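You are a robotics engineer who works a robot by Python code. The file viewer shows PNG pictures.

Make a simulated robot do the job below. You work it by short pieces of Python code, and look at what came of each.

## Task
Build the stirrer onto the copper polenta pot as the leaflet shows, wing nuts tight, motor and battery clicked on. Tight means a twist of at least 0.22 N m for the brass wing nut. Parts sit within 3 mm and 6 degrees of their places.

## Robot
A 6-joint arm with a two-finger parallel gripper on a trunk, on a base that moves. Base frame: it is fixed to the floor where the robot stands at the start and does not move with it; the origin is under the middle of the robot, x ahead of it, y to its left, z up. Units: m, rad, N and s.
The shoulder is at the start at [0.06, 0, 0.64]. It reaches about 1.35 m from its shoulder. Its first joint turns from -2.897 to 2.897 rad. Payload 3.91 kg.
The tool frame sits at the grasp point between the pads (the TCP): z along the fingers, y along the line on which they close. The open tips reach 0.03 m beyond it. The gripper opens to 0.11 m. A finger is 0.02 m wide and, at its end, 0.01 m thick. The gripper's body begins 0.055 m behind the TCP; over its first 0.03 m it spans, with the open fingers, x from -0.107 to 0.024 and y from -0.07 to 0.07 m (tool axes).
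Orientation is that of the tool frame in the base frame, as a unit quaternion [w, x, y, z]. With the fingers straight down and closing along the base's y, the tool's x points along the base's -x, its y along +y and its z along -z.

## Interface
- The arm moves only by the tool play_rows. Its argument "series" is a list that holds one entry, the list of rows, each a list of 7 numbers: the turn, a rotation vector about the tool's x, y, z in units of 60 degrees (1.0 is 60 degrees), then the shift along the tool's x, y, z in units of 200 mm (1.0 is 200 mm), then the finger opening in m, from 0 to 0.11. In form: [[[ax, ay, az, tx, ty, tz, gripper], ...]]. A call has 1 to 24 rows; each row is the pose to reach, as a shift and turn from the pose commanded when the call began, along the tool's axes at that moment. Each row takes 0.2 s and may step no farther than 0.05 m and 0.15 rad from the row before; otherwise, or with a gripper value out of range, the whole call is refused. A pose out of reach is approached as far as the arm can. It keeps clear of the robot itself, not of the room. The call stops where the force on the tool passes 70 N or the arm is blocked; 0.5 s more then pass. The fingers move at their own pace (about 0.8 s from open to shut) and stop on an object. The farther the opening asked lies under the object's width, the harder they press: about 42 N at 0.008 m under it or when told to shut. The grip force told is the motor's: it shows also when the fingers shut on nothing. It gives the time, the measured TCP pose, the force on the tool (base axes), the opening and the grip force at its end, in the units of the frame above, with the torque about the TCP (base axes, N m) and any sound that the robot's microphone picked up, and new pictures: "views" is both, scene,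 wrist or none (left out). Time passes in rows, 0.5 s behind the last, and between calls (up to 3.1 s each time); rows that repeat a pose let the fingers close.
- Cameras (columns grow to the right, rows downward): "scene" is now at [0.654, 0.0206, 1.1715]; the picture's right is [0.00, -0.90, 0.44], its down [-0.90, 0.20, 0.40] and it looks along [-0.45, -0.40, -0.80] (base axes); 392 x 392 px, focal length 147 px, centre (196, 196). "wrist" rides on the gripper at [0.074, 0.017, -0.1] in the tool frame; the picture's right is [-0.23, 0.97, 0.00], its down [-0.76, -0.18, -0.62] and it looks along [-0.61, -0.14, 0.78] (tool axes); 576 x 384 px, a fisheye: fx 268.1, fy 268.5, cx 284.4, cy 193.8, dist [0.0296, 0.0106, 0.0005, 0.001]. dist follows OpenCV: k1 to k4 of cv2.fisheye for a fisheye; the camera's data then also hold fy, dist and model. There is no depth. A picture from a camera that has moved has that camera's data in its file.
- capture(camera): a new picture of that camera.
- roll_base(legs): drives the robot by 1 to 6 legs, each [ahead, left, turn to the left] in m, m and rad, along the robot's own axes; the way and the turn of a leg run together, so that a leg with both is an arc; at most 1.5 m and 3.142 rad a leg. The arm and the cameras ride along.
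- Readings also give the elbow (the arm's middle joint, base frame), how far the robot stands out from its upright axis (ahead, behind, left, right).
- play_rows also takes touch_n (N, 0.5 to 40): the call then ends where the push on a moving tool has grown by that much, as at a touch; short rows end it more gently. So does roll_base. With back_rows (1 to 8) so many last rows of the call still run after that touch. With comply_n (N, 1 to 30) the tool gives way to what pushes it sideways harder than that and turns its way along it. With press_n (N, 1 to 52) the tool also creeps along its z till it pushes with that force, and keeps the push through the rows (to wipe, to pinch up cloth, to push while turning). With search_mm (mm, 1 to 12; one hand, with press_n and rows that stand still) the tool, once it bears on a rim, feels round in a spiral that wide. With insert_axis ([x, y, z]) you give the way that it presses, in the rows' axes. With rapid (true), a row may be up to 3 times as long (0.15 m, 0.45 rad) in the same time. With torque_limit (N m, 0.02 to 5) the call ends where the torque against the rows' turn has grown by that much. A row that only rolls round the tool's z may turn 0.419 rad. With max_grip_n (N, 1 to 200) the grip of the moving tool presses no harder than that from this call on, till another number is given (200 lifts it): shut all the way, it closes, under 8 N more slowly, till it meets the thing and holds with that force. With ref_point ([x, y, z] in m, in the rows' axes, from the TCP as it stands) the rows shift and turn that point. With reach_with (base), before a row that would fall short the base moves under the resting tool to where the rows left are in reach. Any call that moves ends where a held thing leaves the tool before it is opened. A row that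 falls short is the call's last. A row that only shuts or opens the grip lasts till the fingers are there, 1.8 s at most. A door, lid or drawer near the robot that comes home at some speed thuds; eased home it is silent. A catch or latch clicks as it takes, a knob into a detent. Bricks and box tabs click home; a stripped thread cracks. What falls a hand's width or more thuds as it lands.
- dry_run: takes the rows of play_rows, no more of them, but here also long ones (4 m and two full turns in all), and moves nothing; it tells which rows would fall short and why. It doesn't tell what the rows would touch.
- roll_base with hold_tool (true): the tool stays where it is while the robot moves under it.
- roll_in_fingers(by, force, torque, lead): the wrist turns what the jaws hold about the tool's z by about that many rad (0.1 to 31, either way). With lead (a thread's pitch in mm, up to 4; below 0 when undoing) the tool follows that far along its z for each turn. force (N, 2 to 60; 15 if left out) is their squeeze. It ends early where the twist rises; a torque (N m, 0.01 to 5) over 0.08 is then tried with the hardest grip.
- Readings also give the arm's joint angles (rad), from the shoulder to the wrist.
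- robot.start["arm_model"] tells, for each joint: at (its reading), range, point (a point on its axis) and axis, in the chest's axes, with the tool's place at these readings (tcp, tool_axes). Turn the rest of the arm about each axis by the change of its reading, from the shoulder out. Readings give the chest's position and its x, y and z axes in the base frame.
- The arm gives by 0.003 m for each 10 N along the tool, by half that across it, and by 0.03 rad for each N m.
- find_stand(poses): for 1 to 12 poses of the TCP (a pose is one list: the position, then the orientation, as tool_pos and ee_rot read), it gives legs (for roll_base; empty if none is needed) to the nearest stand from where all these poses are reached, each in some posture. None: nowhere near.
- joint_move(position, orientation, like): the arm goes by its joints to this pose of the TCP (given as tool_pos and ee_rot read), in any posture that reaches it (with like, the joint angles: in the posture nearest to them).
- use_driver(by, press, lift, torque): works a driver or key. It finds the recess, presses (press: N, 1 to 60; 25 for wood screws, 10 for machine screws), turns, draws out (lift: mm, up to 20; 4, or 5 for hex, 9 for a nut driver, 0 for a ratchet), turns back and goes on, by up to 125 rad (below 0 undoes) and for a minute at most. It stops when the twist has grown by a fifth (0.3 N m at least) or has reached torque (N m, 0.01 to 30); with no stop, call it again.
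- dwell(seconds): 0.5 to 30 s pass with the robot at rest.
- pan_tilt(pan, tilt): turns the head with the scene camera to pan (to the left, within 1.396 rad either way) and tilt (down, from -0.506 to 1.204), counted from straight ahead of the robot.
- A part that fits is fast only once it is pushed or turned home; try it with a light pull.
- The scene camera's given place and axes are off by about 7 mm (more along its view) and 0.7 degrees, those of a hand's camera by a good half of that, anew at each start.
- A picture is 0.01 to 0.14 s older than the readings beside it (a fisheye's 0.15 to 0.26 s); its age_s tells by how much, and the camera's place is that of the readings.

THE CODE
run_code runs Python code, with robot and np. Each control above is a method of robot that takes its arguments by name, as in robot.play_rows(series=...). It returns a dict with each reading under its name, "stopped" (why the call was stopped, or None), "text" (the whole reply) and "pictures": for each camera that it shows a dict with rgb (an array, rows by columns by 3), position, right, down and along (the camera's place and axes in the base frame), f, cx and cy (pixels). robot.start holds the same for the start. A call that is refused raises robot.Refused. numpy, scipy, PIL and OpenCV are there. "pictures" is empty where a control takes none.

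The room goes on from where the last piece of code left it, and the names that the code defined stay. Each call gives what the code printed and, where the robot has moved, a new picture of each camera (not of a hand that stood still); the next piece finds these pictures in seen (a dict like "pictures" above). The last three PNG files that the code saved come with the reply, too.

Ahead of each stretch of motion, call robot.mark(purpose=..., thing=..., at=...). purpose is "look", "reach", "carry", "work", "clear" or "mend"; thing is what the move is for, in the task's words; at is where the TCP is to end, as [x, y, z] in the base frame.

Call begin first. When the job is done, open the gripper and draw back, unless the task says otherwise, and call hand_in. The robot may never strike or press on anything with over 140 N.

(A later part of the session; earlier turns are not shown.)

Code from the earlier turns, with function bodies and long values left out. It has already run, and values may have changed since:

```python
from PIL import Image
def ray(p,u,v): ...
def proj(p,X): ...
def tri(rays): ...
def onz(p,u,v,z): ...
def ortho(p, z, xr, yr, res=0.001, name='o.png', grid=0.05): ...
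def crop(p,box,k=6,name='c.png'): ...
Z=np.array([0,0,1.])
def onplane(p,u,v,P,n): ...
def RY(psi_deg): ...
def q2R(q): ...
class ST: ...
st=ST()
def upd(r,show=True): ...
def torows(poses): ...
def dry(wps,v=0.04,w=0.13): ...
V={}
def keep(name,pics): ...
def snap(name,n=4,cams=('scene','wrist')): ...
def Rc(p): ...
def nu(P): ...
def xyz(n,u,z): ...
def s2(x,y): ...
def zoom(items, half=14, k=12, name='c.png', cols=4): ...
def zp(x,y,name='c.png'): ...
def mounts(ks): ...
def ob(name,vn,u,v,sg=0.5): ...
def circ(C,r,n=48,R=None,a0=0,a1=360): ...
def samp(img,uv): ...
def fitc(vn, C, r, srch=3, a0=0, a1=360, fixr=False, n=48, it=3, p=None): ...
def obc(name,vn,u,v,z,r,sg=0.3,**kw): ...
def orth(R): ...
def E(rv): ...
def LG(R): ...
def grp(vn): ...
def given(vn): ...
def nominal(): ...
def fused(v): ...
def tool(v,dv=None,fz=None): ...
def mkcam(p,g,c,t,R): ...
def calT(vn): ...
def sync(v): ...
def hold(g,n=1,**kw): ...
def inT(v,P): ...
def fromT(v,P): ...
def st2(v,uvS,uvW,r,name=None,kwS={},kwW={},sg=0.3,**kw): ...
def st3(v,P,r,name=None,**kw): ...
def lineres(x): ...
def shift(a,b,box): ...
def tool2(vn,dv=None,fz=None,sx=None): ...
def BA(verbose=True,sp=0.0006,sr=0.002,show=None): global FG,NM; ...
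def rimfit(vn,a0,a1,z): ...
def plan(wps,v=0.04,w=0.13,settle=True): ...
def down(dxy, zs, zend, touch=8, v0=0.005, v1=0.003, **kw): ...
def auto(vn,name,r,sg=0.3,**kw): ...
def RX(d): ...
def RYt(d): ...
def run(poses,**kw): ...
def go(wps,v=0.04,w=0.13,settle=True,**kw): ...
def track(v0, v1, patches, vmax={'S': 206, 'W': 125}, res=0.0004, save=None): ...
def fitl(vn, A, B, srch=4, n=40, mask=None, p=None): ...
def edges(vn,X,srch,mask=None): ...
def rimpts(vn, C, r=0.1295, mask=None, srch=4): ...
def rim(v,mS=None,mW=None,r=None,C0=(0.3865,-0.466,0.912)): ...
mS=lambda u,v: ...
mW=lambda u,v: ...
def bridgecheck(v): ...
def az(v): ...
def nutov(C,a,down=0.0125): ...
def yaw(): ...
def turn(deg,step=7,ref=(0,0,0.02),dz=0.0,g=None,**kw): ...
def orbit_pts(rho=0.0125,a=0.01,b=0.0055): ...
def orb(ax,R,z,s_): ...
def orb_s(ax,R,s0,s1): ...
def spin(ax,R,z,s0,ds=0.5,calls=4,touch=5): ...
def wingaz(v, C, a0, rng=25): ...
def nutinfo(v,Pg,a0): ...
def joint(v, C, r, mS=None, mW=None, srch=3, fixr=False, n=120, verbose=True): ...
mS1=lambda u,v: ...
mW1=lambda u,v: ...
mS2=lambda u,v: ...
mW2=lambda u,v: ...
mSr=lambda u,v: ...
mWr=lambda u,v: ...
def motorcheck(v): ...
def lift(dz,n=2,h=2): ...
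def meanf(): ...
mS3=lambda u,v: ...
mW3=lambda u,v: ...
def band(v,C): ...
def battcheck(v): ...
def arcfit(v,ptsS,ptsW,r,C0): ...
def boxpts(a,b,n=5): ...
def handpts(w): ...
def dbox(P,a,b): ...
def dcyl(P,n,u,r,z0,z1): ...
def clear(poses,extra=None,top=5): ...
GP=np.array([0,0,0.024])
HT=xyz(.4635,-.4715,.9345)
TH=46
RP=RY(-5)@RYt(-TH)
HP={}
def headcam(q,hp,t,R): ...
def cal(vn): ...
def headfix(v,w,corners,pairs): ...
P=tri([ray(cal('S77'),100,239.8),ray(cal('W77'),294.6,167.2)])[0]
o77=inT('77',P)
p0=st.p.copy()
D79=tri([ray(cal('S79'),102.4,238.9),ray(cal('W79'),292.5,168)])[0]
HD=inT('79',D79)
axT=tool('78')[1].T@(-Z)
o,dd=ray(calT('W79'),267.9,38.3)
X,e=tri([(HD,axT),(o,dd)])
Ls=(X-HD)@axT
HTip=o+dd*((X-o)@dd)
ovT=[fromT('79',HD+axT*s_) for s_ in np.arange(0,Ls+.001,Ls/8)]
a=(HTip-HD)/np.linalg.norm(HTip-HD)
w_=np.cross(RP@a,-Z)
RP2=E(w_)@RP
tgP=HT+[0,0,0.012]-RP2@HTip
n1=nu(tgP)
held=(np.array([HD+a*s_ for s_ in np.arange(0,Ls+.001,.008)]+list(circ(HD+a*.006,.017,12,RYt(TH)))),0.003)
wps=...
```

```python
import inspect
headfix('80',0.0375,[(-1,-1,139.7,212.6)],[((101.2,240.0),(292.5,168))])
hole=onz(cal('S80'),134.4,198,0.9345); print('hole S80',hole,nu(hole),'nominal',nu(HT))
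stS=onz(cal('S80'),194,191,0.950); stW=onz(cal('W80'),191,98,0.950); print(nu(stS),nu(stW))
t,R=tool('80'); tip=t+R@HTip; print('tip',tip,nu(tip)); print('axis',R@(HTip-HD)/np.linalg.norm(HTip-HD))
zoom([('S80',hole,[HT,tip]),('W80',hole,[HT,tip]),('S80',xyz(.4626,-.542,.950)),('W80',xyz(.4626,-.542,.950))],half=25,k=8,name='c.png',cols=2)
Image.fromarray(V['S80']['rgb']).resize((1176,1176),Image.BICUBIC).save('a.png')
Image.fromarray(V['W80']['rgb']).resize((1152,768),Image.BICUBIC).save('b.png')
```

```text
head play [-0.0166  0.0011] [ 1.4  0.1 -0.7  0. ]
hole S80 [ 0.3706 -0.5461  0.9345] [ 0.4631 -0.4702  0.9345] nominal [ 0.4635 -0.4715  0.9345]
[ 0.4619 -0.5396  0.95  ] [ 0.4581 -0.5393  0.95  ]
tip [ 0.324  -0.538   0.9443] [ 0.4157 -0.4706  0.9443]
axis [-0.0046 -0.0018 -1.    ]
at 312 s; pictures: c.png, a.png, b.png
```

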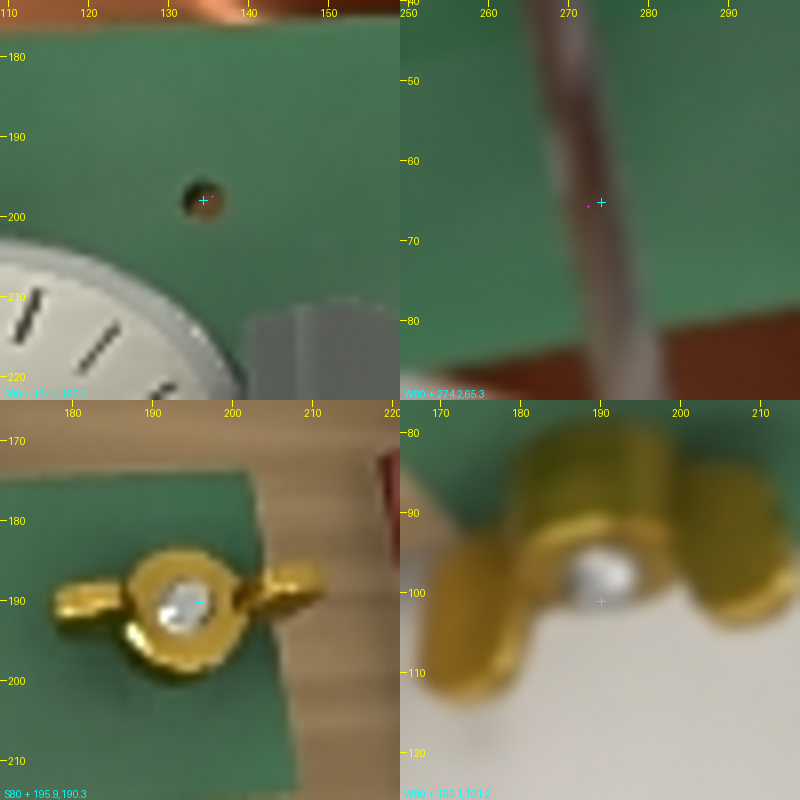

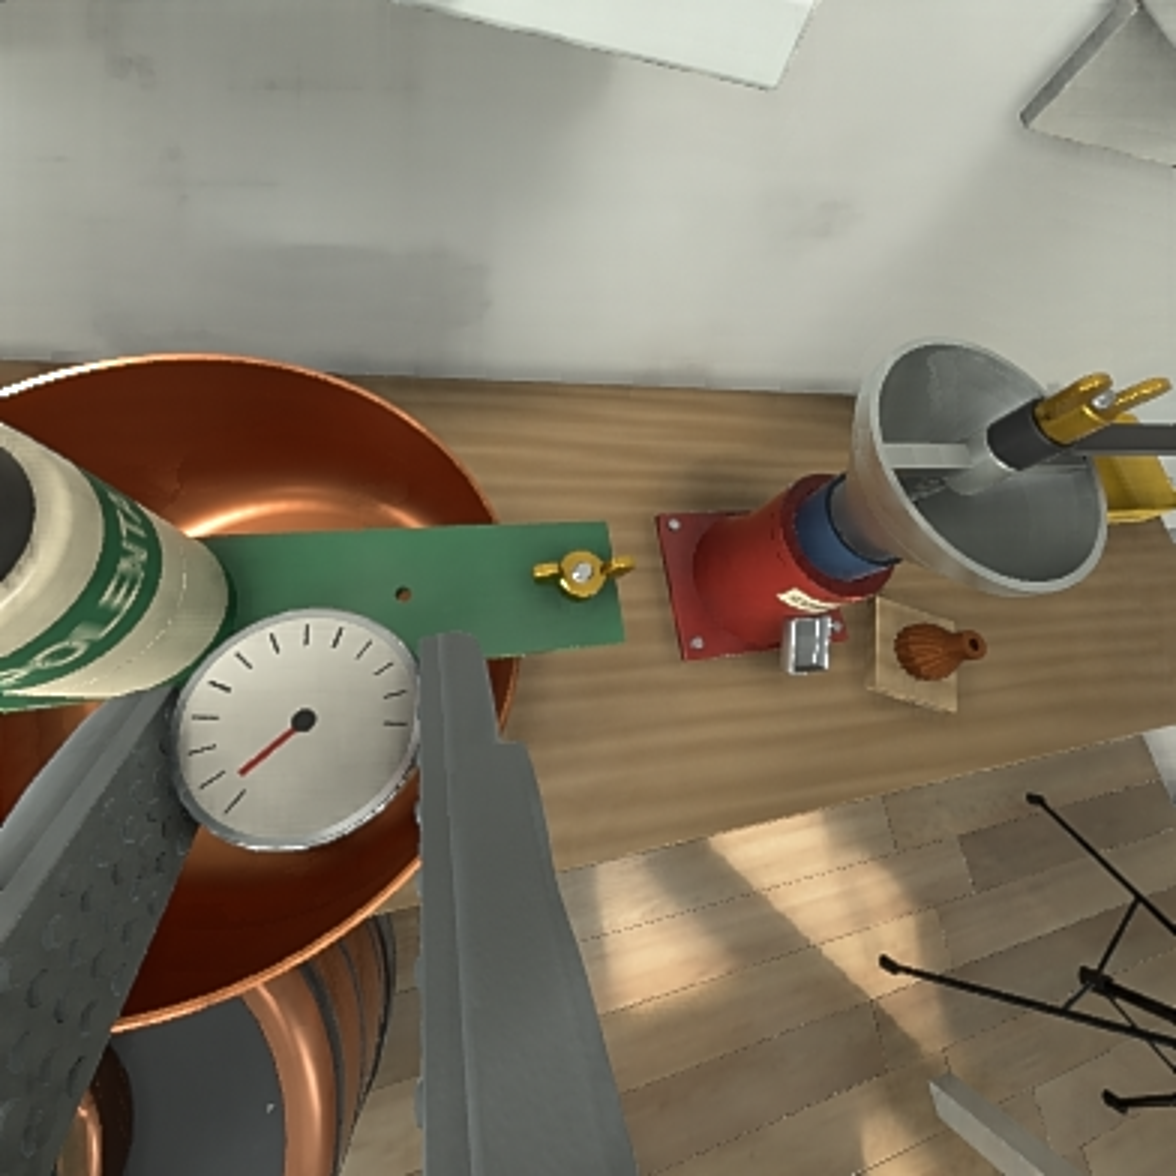

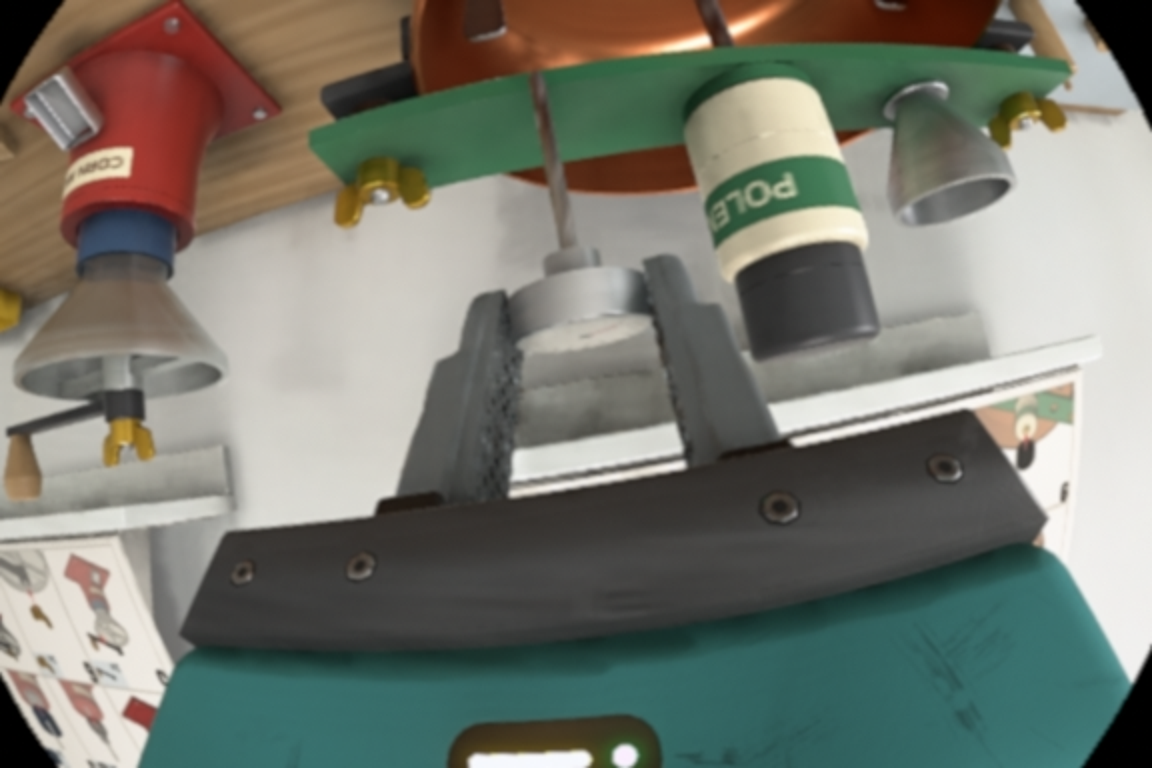

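```python
sync('80')
P1=hole+np.array([0,0,0.004])-RP2@HTip
wps=[(P1,RP2,None)]
ps=plan(wps,0.015,0.1,True)
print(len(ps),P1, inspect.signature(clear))
r=go(wps,v=0.015)
snap('81',6)
HP['S81']=HP['S80']
t,R=tool('81'); tip=t+R@HTip; print('tip',tip,nu(tip),'hole',nu(hole), st.f)
zoom([('W81',hole,[HT,tip]),('S81',xyz(.4626,-.542,.950))],half=25,k=14,name='c.png',cols=2)
Image.fromarray(V['S81']['rgb']).resize((1176,1176),Image.BICUBIC).save('a.png')
Image.fromarray(V['W81']['rgb']).resize((1152,768),Image.BICUBIC).save('b.png')
```

```text
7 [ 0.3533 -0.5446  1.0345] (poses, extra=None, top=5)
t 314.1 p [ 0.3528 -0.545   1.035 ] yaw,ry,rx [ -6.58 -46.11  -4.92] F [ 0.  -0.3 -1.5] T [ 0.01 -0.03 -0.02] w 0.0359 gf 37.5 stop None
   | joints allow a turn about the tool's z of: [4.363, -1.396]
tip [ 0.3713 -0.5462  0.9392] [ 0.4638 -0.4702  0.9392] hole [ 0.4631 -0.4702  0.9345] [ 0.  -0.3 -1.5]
at 314 s; pictures: scene, wrist, c.png, a.png, b.png
```

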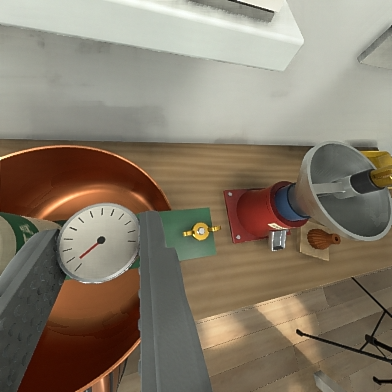

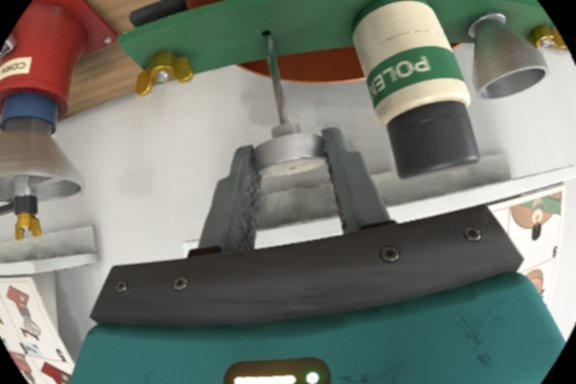

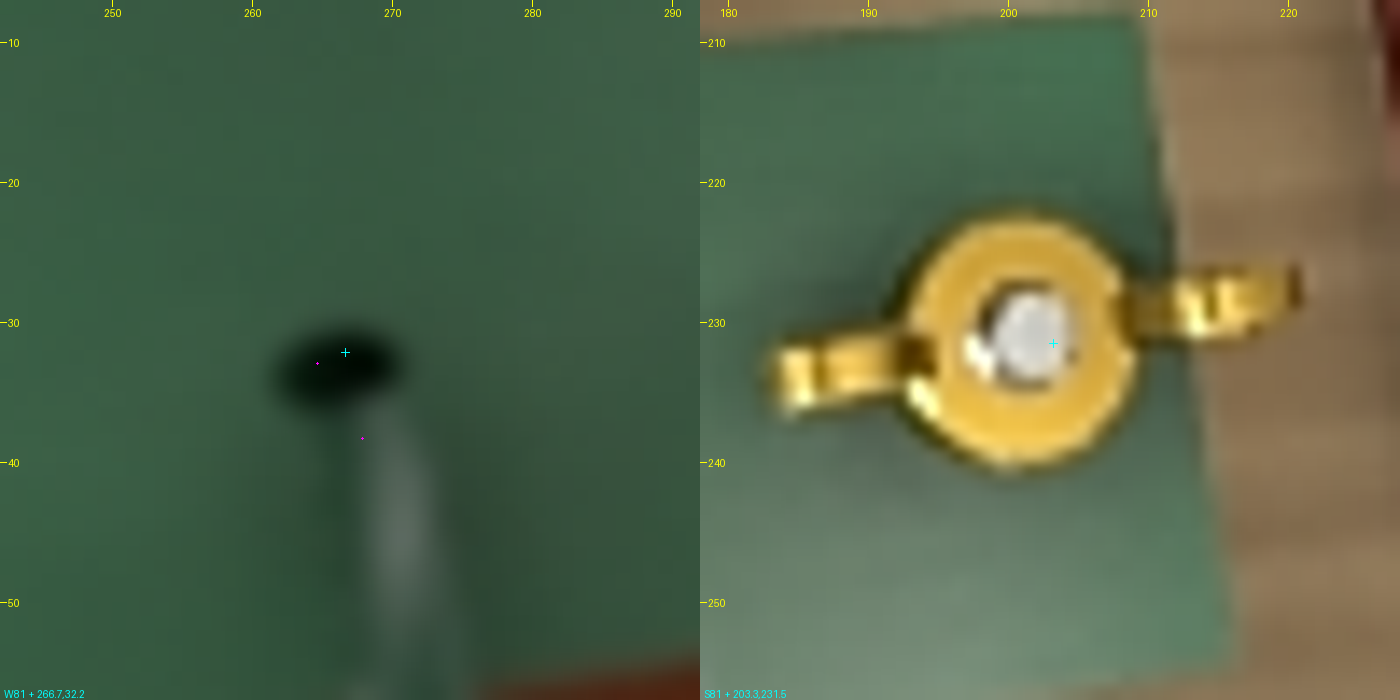

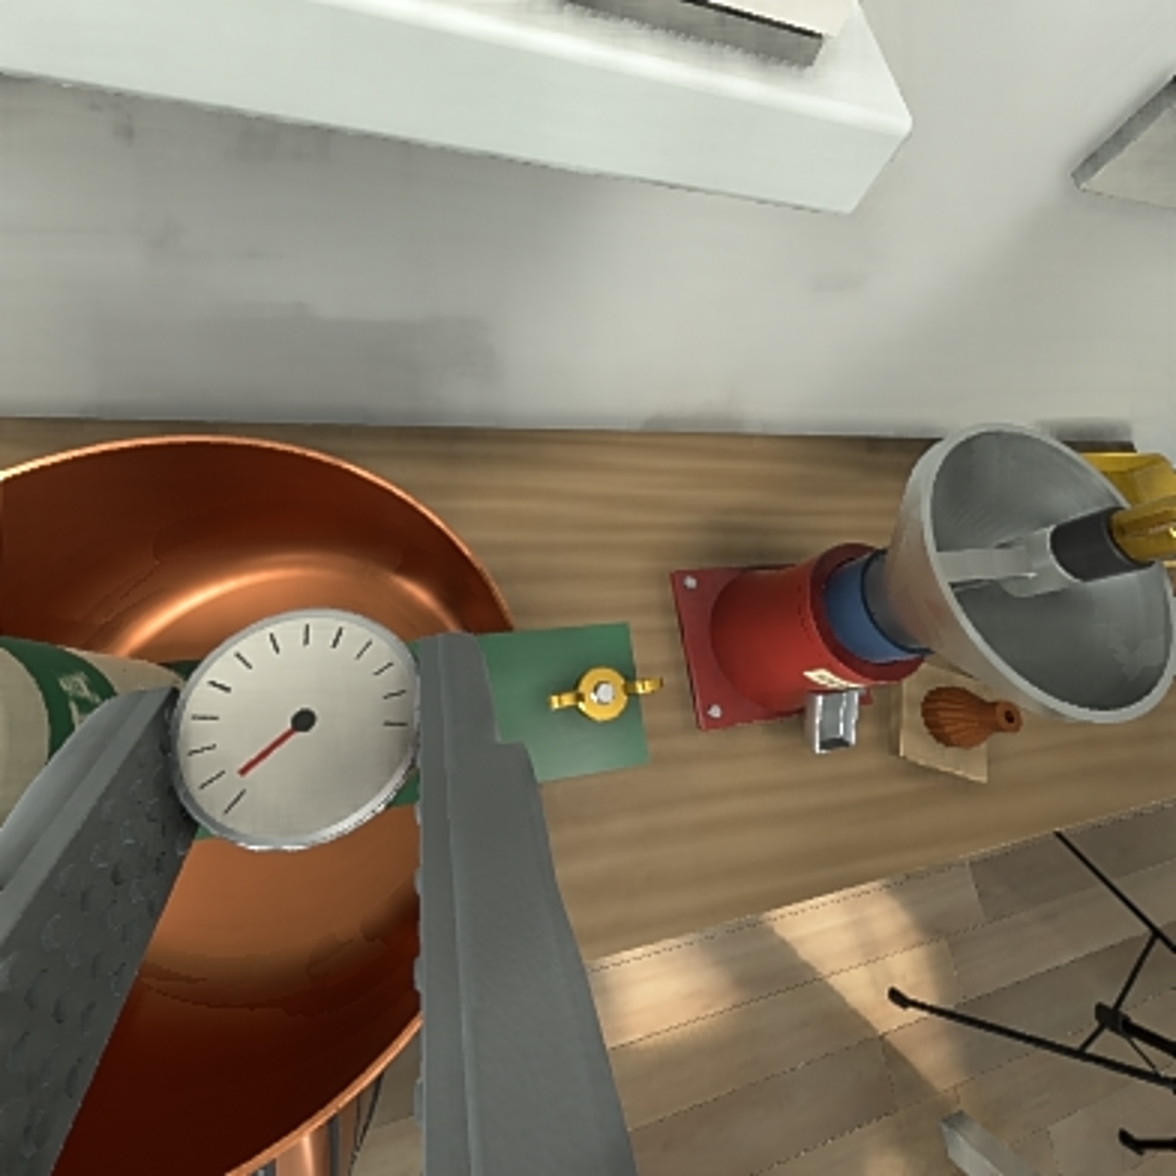

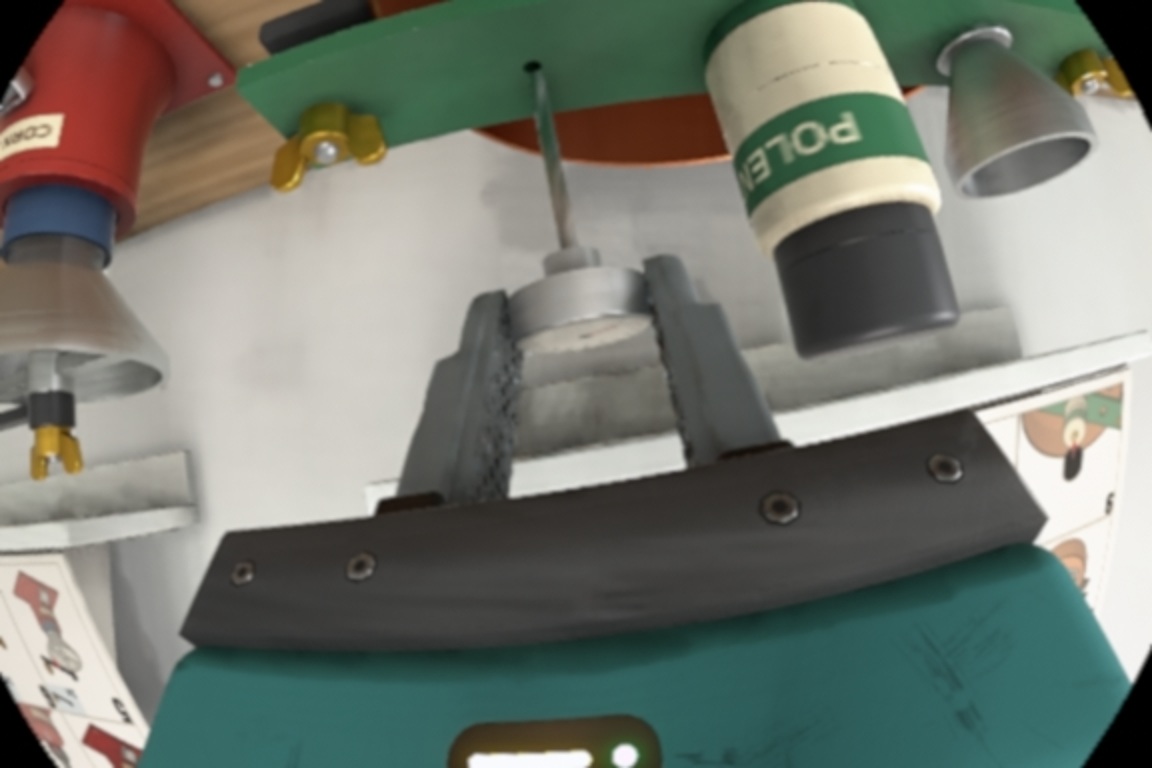

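```python
t,R=tool('81'); tip=t+R@HTip
hW=onz(cal('W81'),266.2,33.4,0.9345); print('hole W81',nu(hW))
s81=onz(cal('S81'),201.3,231.0,0.950); print('stud S81',nu(s81),'S80',nu(onz(cal('S80'),193.9,190.9,0.950)))
print('tri hole',tri([ray(cal('S80'),134.4,198),ray(cal('W81'),266.2,33.4)]))
X=tri([ray(cal('S80'),134.4,198),ray(cal('W81'),266.2,33.4)])[0]; print(nu(X))
print('tip',nu(tip),'dot',nu(t+R@HD))
print('tip foot proj',proj(cal('W81'),np.array([tip[0],tip[1],0.9345])))
# bridge far corners in both scene views
for vn,cs in [('S80',[(202.3,173.8),(208.2,213.3)]),('S81',[(209.5,207.9),(216.3,254.7)])]:
    print(vn,[nu(onz(cal(vn),*c,0.9345)).round(4) for c in cs])
zoom([('S80',(202.3,173.8)),('S80',(208.2,213.3)),('S81',(209.5,207.9)),('S81',(216.3,254.7)),('S80',(101.2,240.0)),('S81',(101.2,240.0)),('W81',(163,76)),('W80',(267.9,38.3))],half=10,k=16,name='c.png')
```

```text
hole W81 [ 0.4642 -0.4706  0.9345]
stud S81 [ 0.4634 -0.5399  0.95  ] S80 [ 0.4621 -0.5395  0.95  ]
tri hole (array([ 0.3702, -0.5463,  0.9358]), [0.0001, 0.0001])
[ 0.4627 -0.4705  0.9358]
tip [ 0.4638 -0.4702  0.9392] dot [ 0.4637 -0.47    1.0248]
tip foot proj [266.835   32.8126]
S80 [array([ 0.4903, -0.5581,  0.9345]), array([ 0.4356, -0.5577,  0.9345])]
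S81 [array([ 0.4905, -0.5582,  0.9345]), array([ 0.435 , -0.5578,  0.9345])]
at 314 s; pictures: c.png
```

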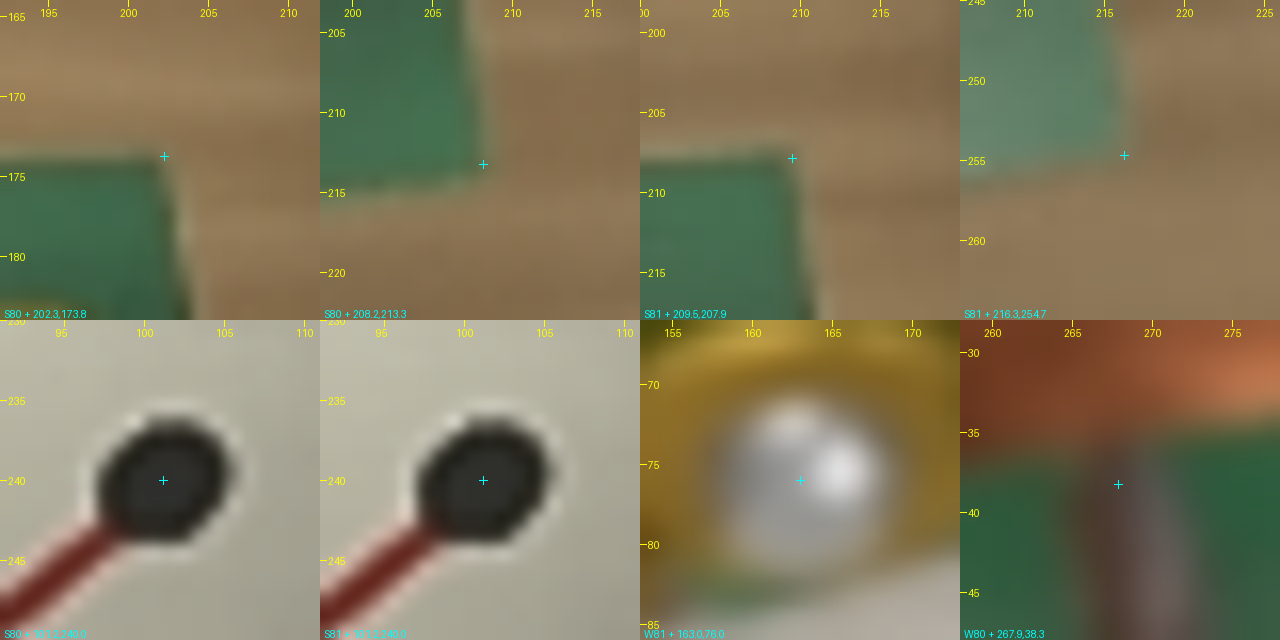

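```python
d=xyz(.4633,-.4706,0)-xyz(.4638,-.4702,0)
print(st.p, d)
pe=st.p+d; pe[2]=0.962
print(clear([(pe,st.R,0.036)]))
r=down(d[:2],st.p[2]-0.003,0.962,touch=3,v0=0.003,v1=0.004)
snap('82',4); HP['S82']=HP['S81']
t,R=tool('82'); print('tip',nu(t+R@HTip),'dot',nu(t+R@HD))
print(r['text'])
Image.fromarray(V['W82']['rgb']).resize((1152,768),Image.BICUBIC).save('b.png')
```

```text
[ 0.3528 -0.545   1.035 ] [-0.0006 -0.0003  0.    ]
1 rows [(('finger', 'bridge'), (0.0, 0)), (('finger', 'nutB'), (0.0168, 0)), (('finger', 'motor'), (0.0204, 0)), (('finger', 'pot'), (0.0216, 0)), (('body', 'motor'), (0.026, 0))]
None
t 318.6 p [ 0.3537 -0.5449  0.9662] yaw,ry,rx [ -6.83 -46.15  -4.91] F [-0.6 -2.4  1.8] T [-0.06  0.   -0.07] w 0.0359 gf 37.3 stop stopped in row 19: the force on the tool changed by as much as was asked; the commanded pose now lies on the row's line, as far along as the tool got
   | joints allow a turn about the tool's z of: [4.538, -1.396]
   | stopped in row 19: the force on the tool changed by as much as was asked; the commanded pose now lies on the row's line, as far along as the tool got
tip [ 0.464  -0.4706  0.8713] dot [ 0.4638 -0.4708  0.9569]
time_s: 318.6
tool_pos: [0.3537, -0.5449, 0.9662]
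ee_rot: [0.393, 0.038, 0.918, -0.016]
ft_force: [-0.6, -2.4, 1.8]
torque: [-0.06, 0.0, -0.07]
width: 0.0359
grip_force: 37.3
joint angles: [1.307, -0.051, 0.0, 1.936, 0.867, 1.107, -1.571]
elbow: [0.0622, -0.015, 1.2328]
joints allow a turn about the tool's z of: [4.538, -1.396]
robot x, y, heading: [0.0016, 0.0049, 0.001]
stands out: [0.384, 0.305, 0.305, 0.61]
chest position: [0.0614, -0.0016, 0.6388]
chest axes: [[1.0, 0.0, -0.0014], [0.0, 1.0, 0.0018], [0.0014, -0.0018, 1.0]]
head pan, tilt: [-0.318, 0.545]
stopped in row 19: the force on the tool changed by as much as was asked; the commanded pose now lies on the row's line, as far along as the tool got
at 319 s; pictures: scene, wrist, b.png
```

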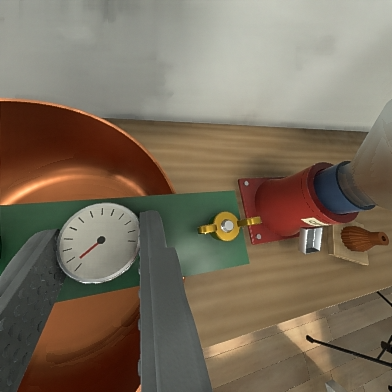

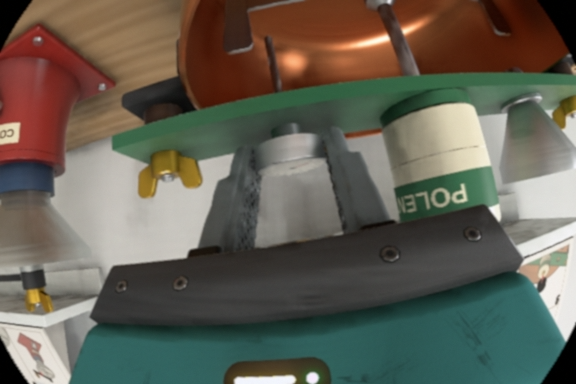

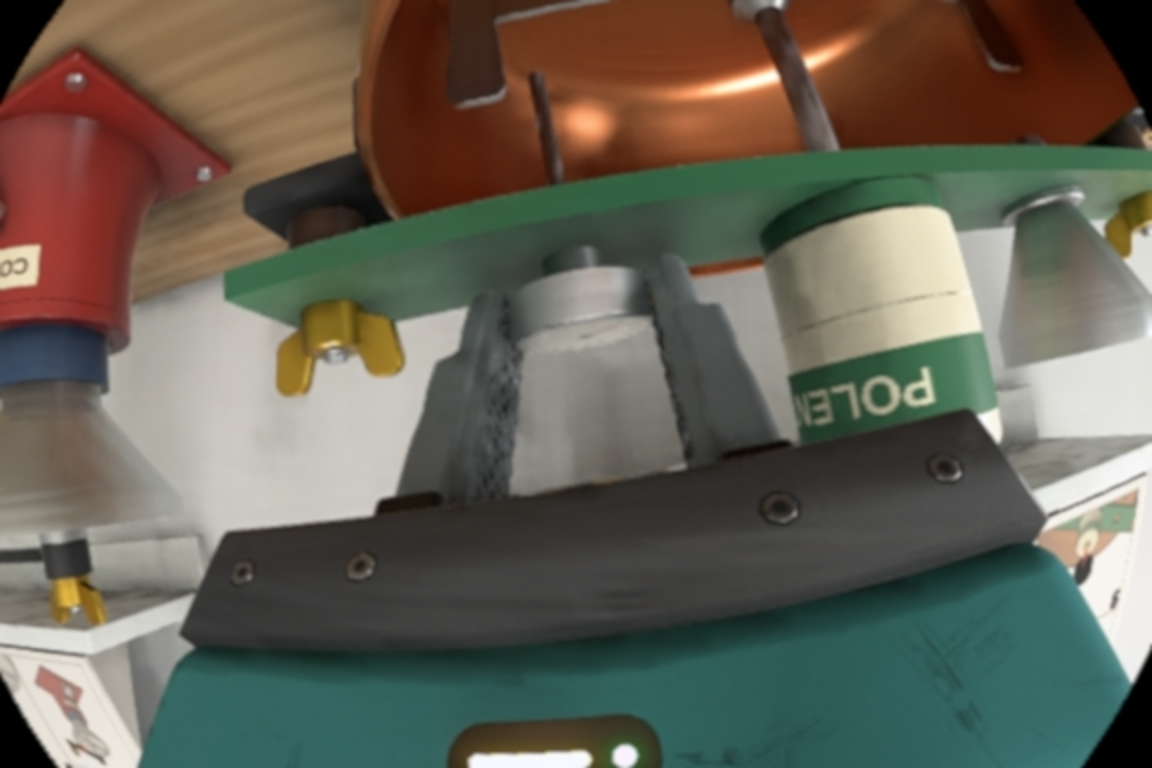

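```python
Pa=st.p-st.R[:,2]*0.05+np.array([0,0,0.004])
Pe=xyz(.30,-.45,1.08)
wps=[(Pa,None,0.05),(Pe,None,0.07)]
robot.mark(purpose='clear',thing='thermometer',at=[float(x) for x in Pe])
g0=st.g; st.g=0.048
ps=plan(wps,0.03,0.13,True); st.g=g0
clear(ps)
print(dry(ps))
```

```text
10 rows [(('finger', 'nutB'), (0.0106, 0)), (('finger', 'bridge'), (0.0139, 0)), (('finger', 'motor'), (0.0148, 0)), (('finger', 'batt'), (0.0299, 1)), (('body', 'batt'), (0.0362, 0))]
9 rows; every row is in reach
None
at 319 s; pictures: scene, wrist
```

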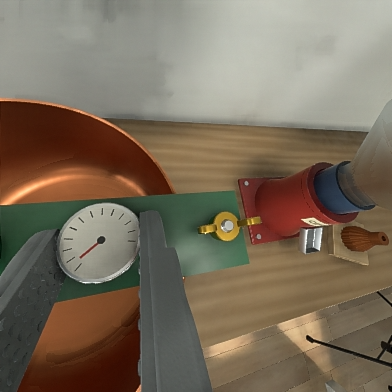

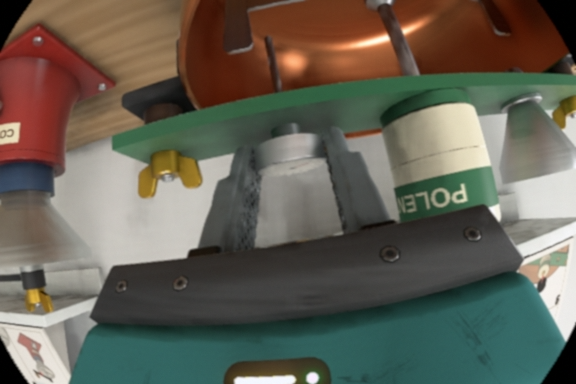

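```python
hold(0.048,1)
assert st.w>0.044
r=go(wps,v=0.03)
snap('83',6); HP['S83']=HP['S82']
print(r['text'])
Image.fromarray(V['S83']['rgb']).resize((1176,1176),Image.BICUBIC).save('a.png')
Image.fromarray(V['W83']['rgb']).rotate(180).resize((1728,1152),Image.BICUBIC).save('b.png')
```

```text
t 319.6 p [ 0.3541 -0.5445  0.9657] yaw,ry,rx [ -6.92 -46.15  -4.82] F [ 0.  -0.8 -0.5] T [ 0.01 -0.01 -0.01] w 0.048 gf 0.1 stop None
   | mean force: [-0.4, -0.49, 0.71]
   | joints allow a turn about the tool's z of: [4.538, -1.396]
t 321.6 p [ 0.2127 -0.4969  1.0785] yaw,ry,rx [ -7.15 -46.24  -5.05] F [0.  0.1 1. ] T [0.   0.01 0.02] w 0.0683 gf 0.2 stop None
   | joints allow a turn about the tool's z of: [4.538, -1.396]
time_s: 321.6
tool_pos: [0.2127, -0.4969, 1.0785]
ee_rot: [0.394, 0.04, 0.918, -0.016]
ft_force: [0.0, 0.1, 1.0]
torque: [0.0, 0.01, 0.02]
width: 0.0683
grip_force: 0.2
joint angles: [1.564, -0.188, 0.0, 1.861, 0.819, 1.435, -1.58]
elbow: [0.0583, 0.0648, 1.2313]
joints allow a turn about the tool's z of: [4.538, -1.396]
robot x, y, heading: [0.0016, 0.0049, 0.001]
stands out: [0.305, 0.305, 0.305, 0.562]
chest position: [0.0612, -0.0011, 0.6388]
chest axes: [[1.0, 0.0, -0.001], [0.0, 1.0, 0.0011], [0.001, -0.0011, 1.0]]
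head pan, tilt: [-0.318, 0.545]
at 322 s; pictures: scene, wrist, a.png, b.png
```

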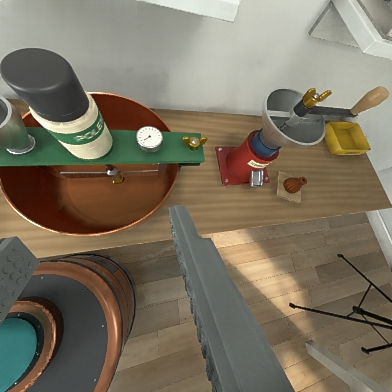

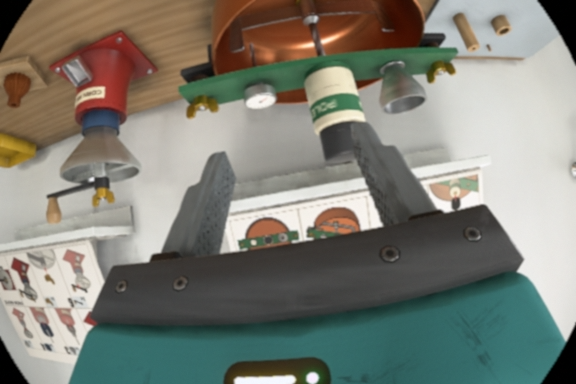

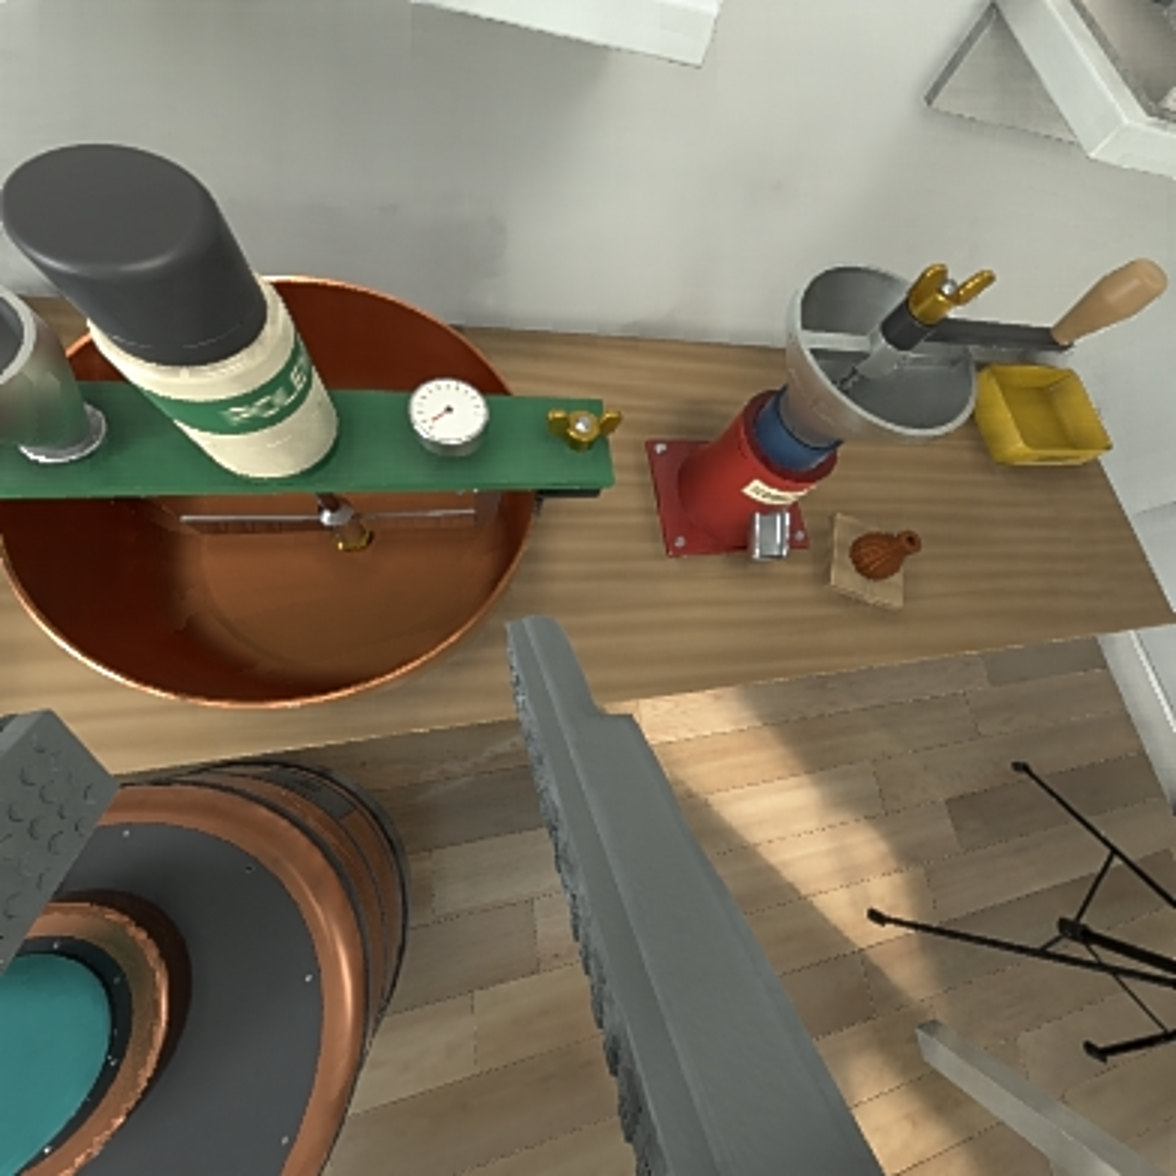

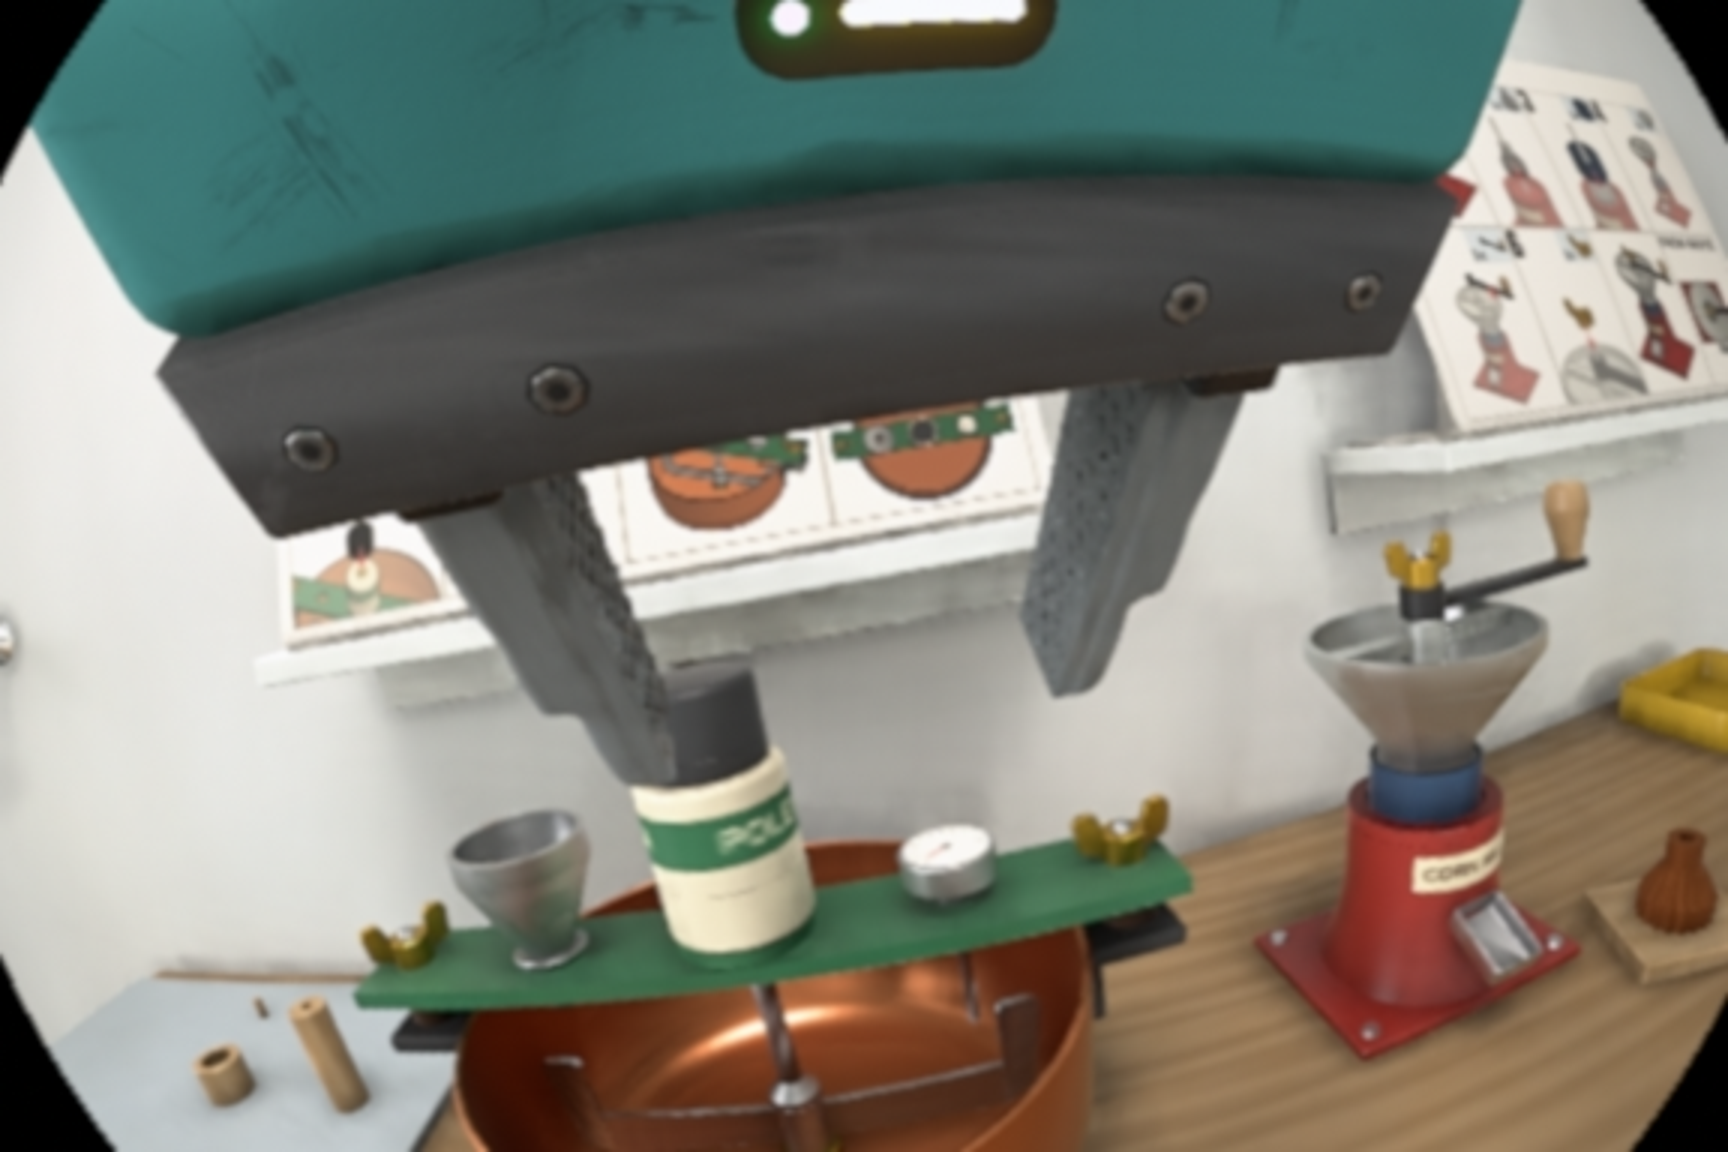

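```python
X=tri([ray(cal('S83'),149.6,136.7),ray(cal('W83'),576-946/3,384-848/3)]); print(nu(X[0]),X[1])
zoom([('S83',xyz(.4635,-.4706,.956)),('W83',xyz(.4635,-.4706,.956)),('W83',(400,85)),('W83',(330,85))],half=35,k=8,name='c.png',cols=2)
```

```text
[ 0.4636 -0.4698  0.9554] [0.0014, 0.0014]
at 322 s; pictures: c.png
```

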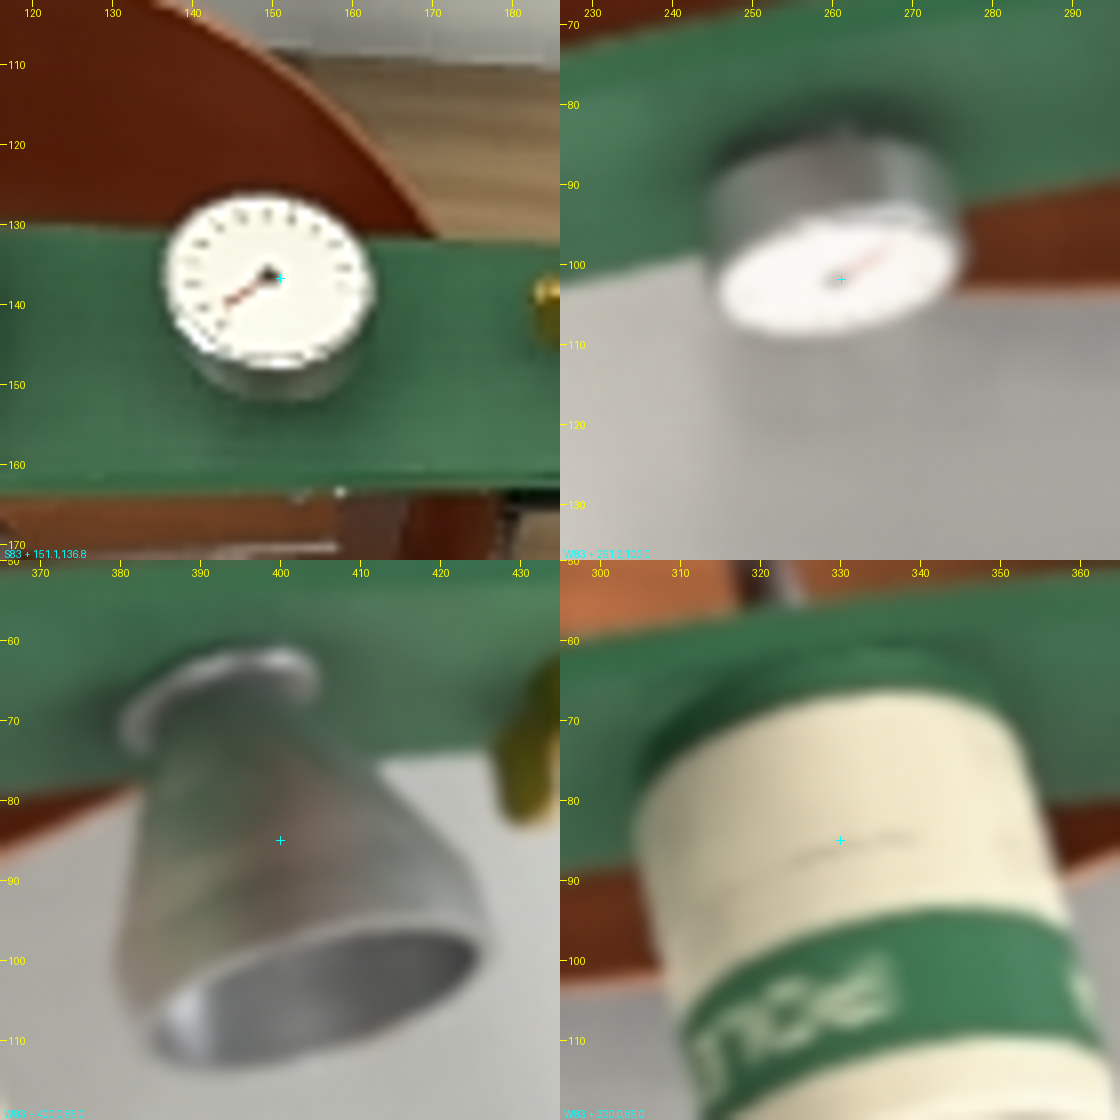

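Request:
hand_in()

```text
Handed in.
```

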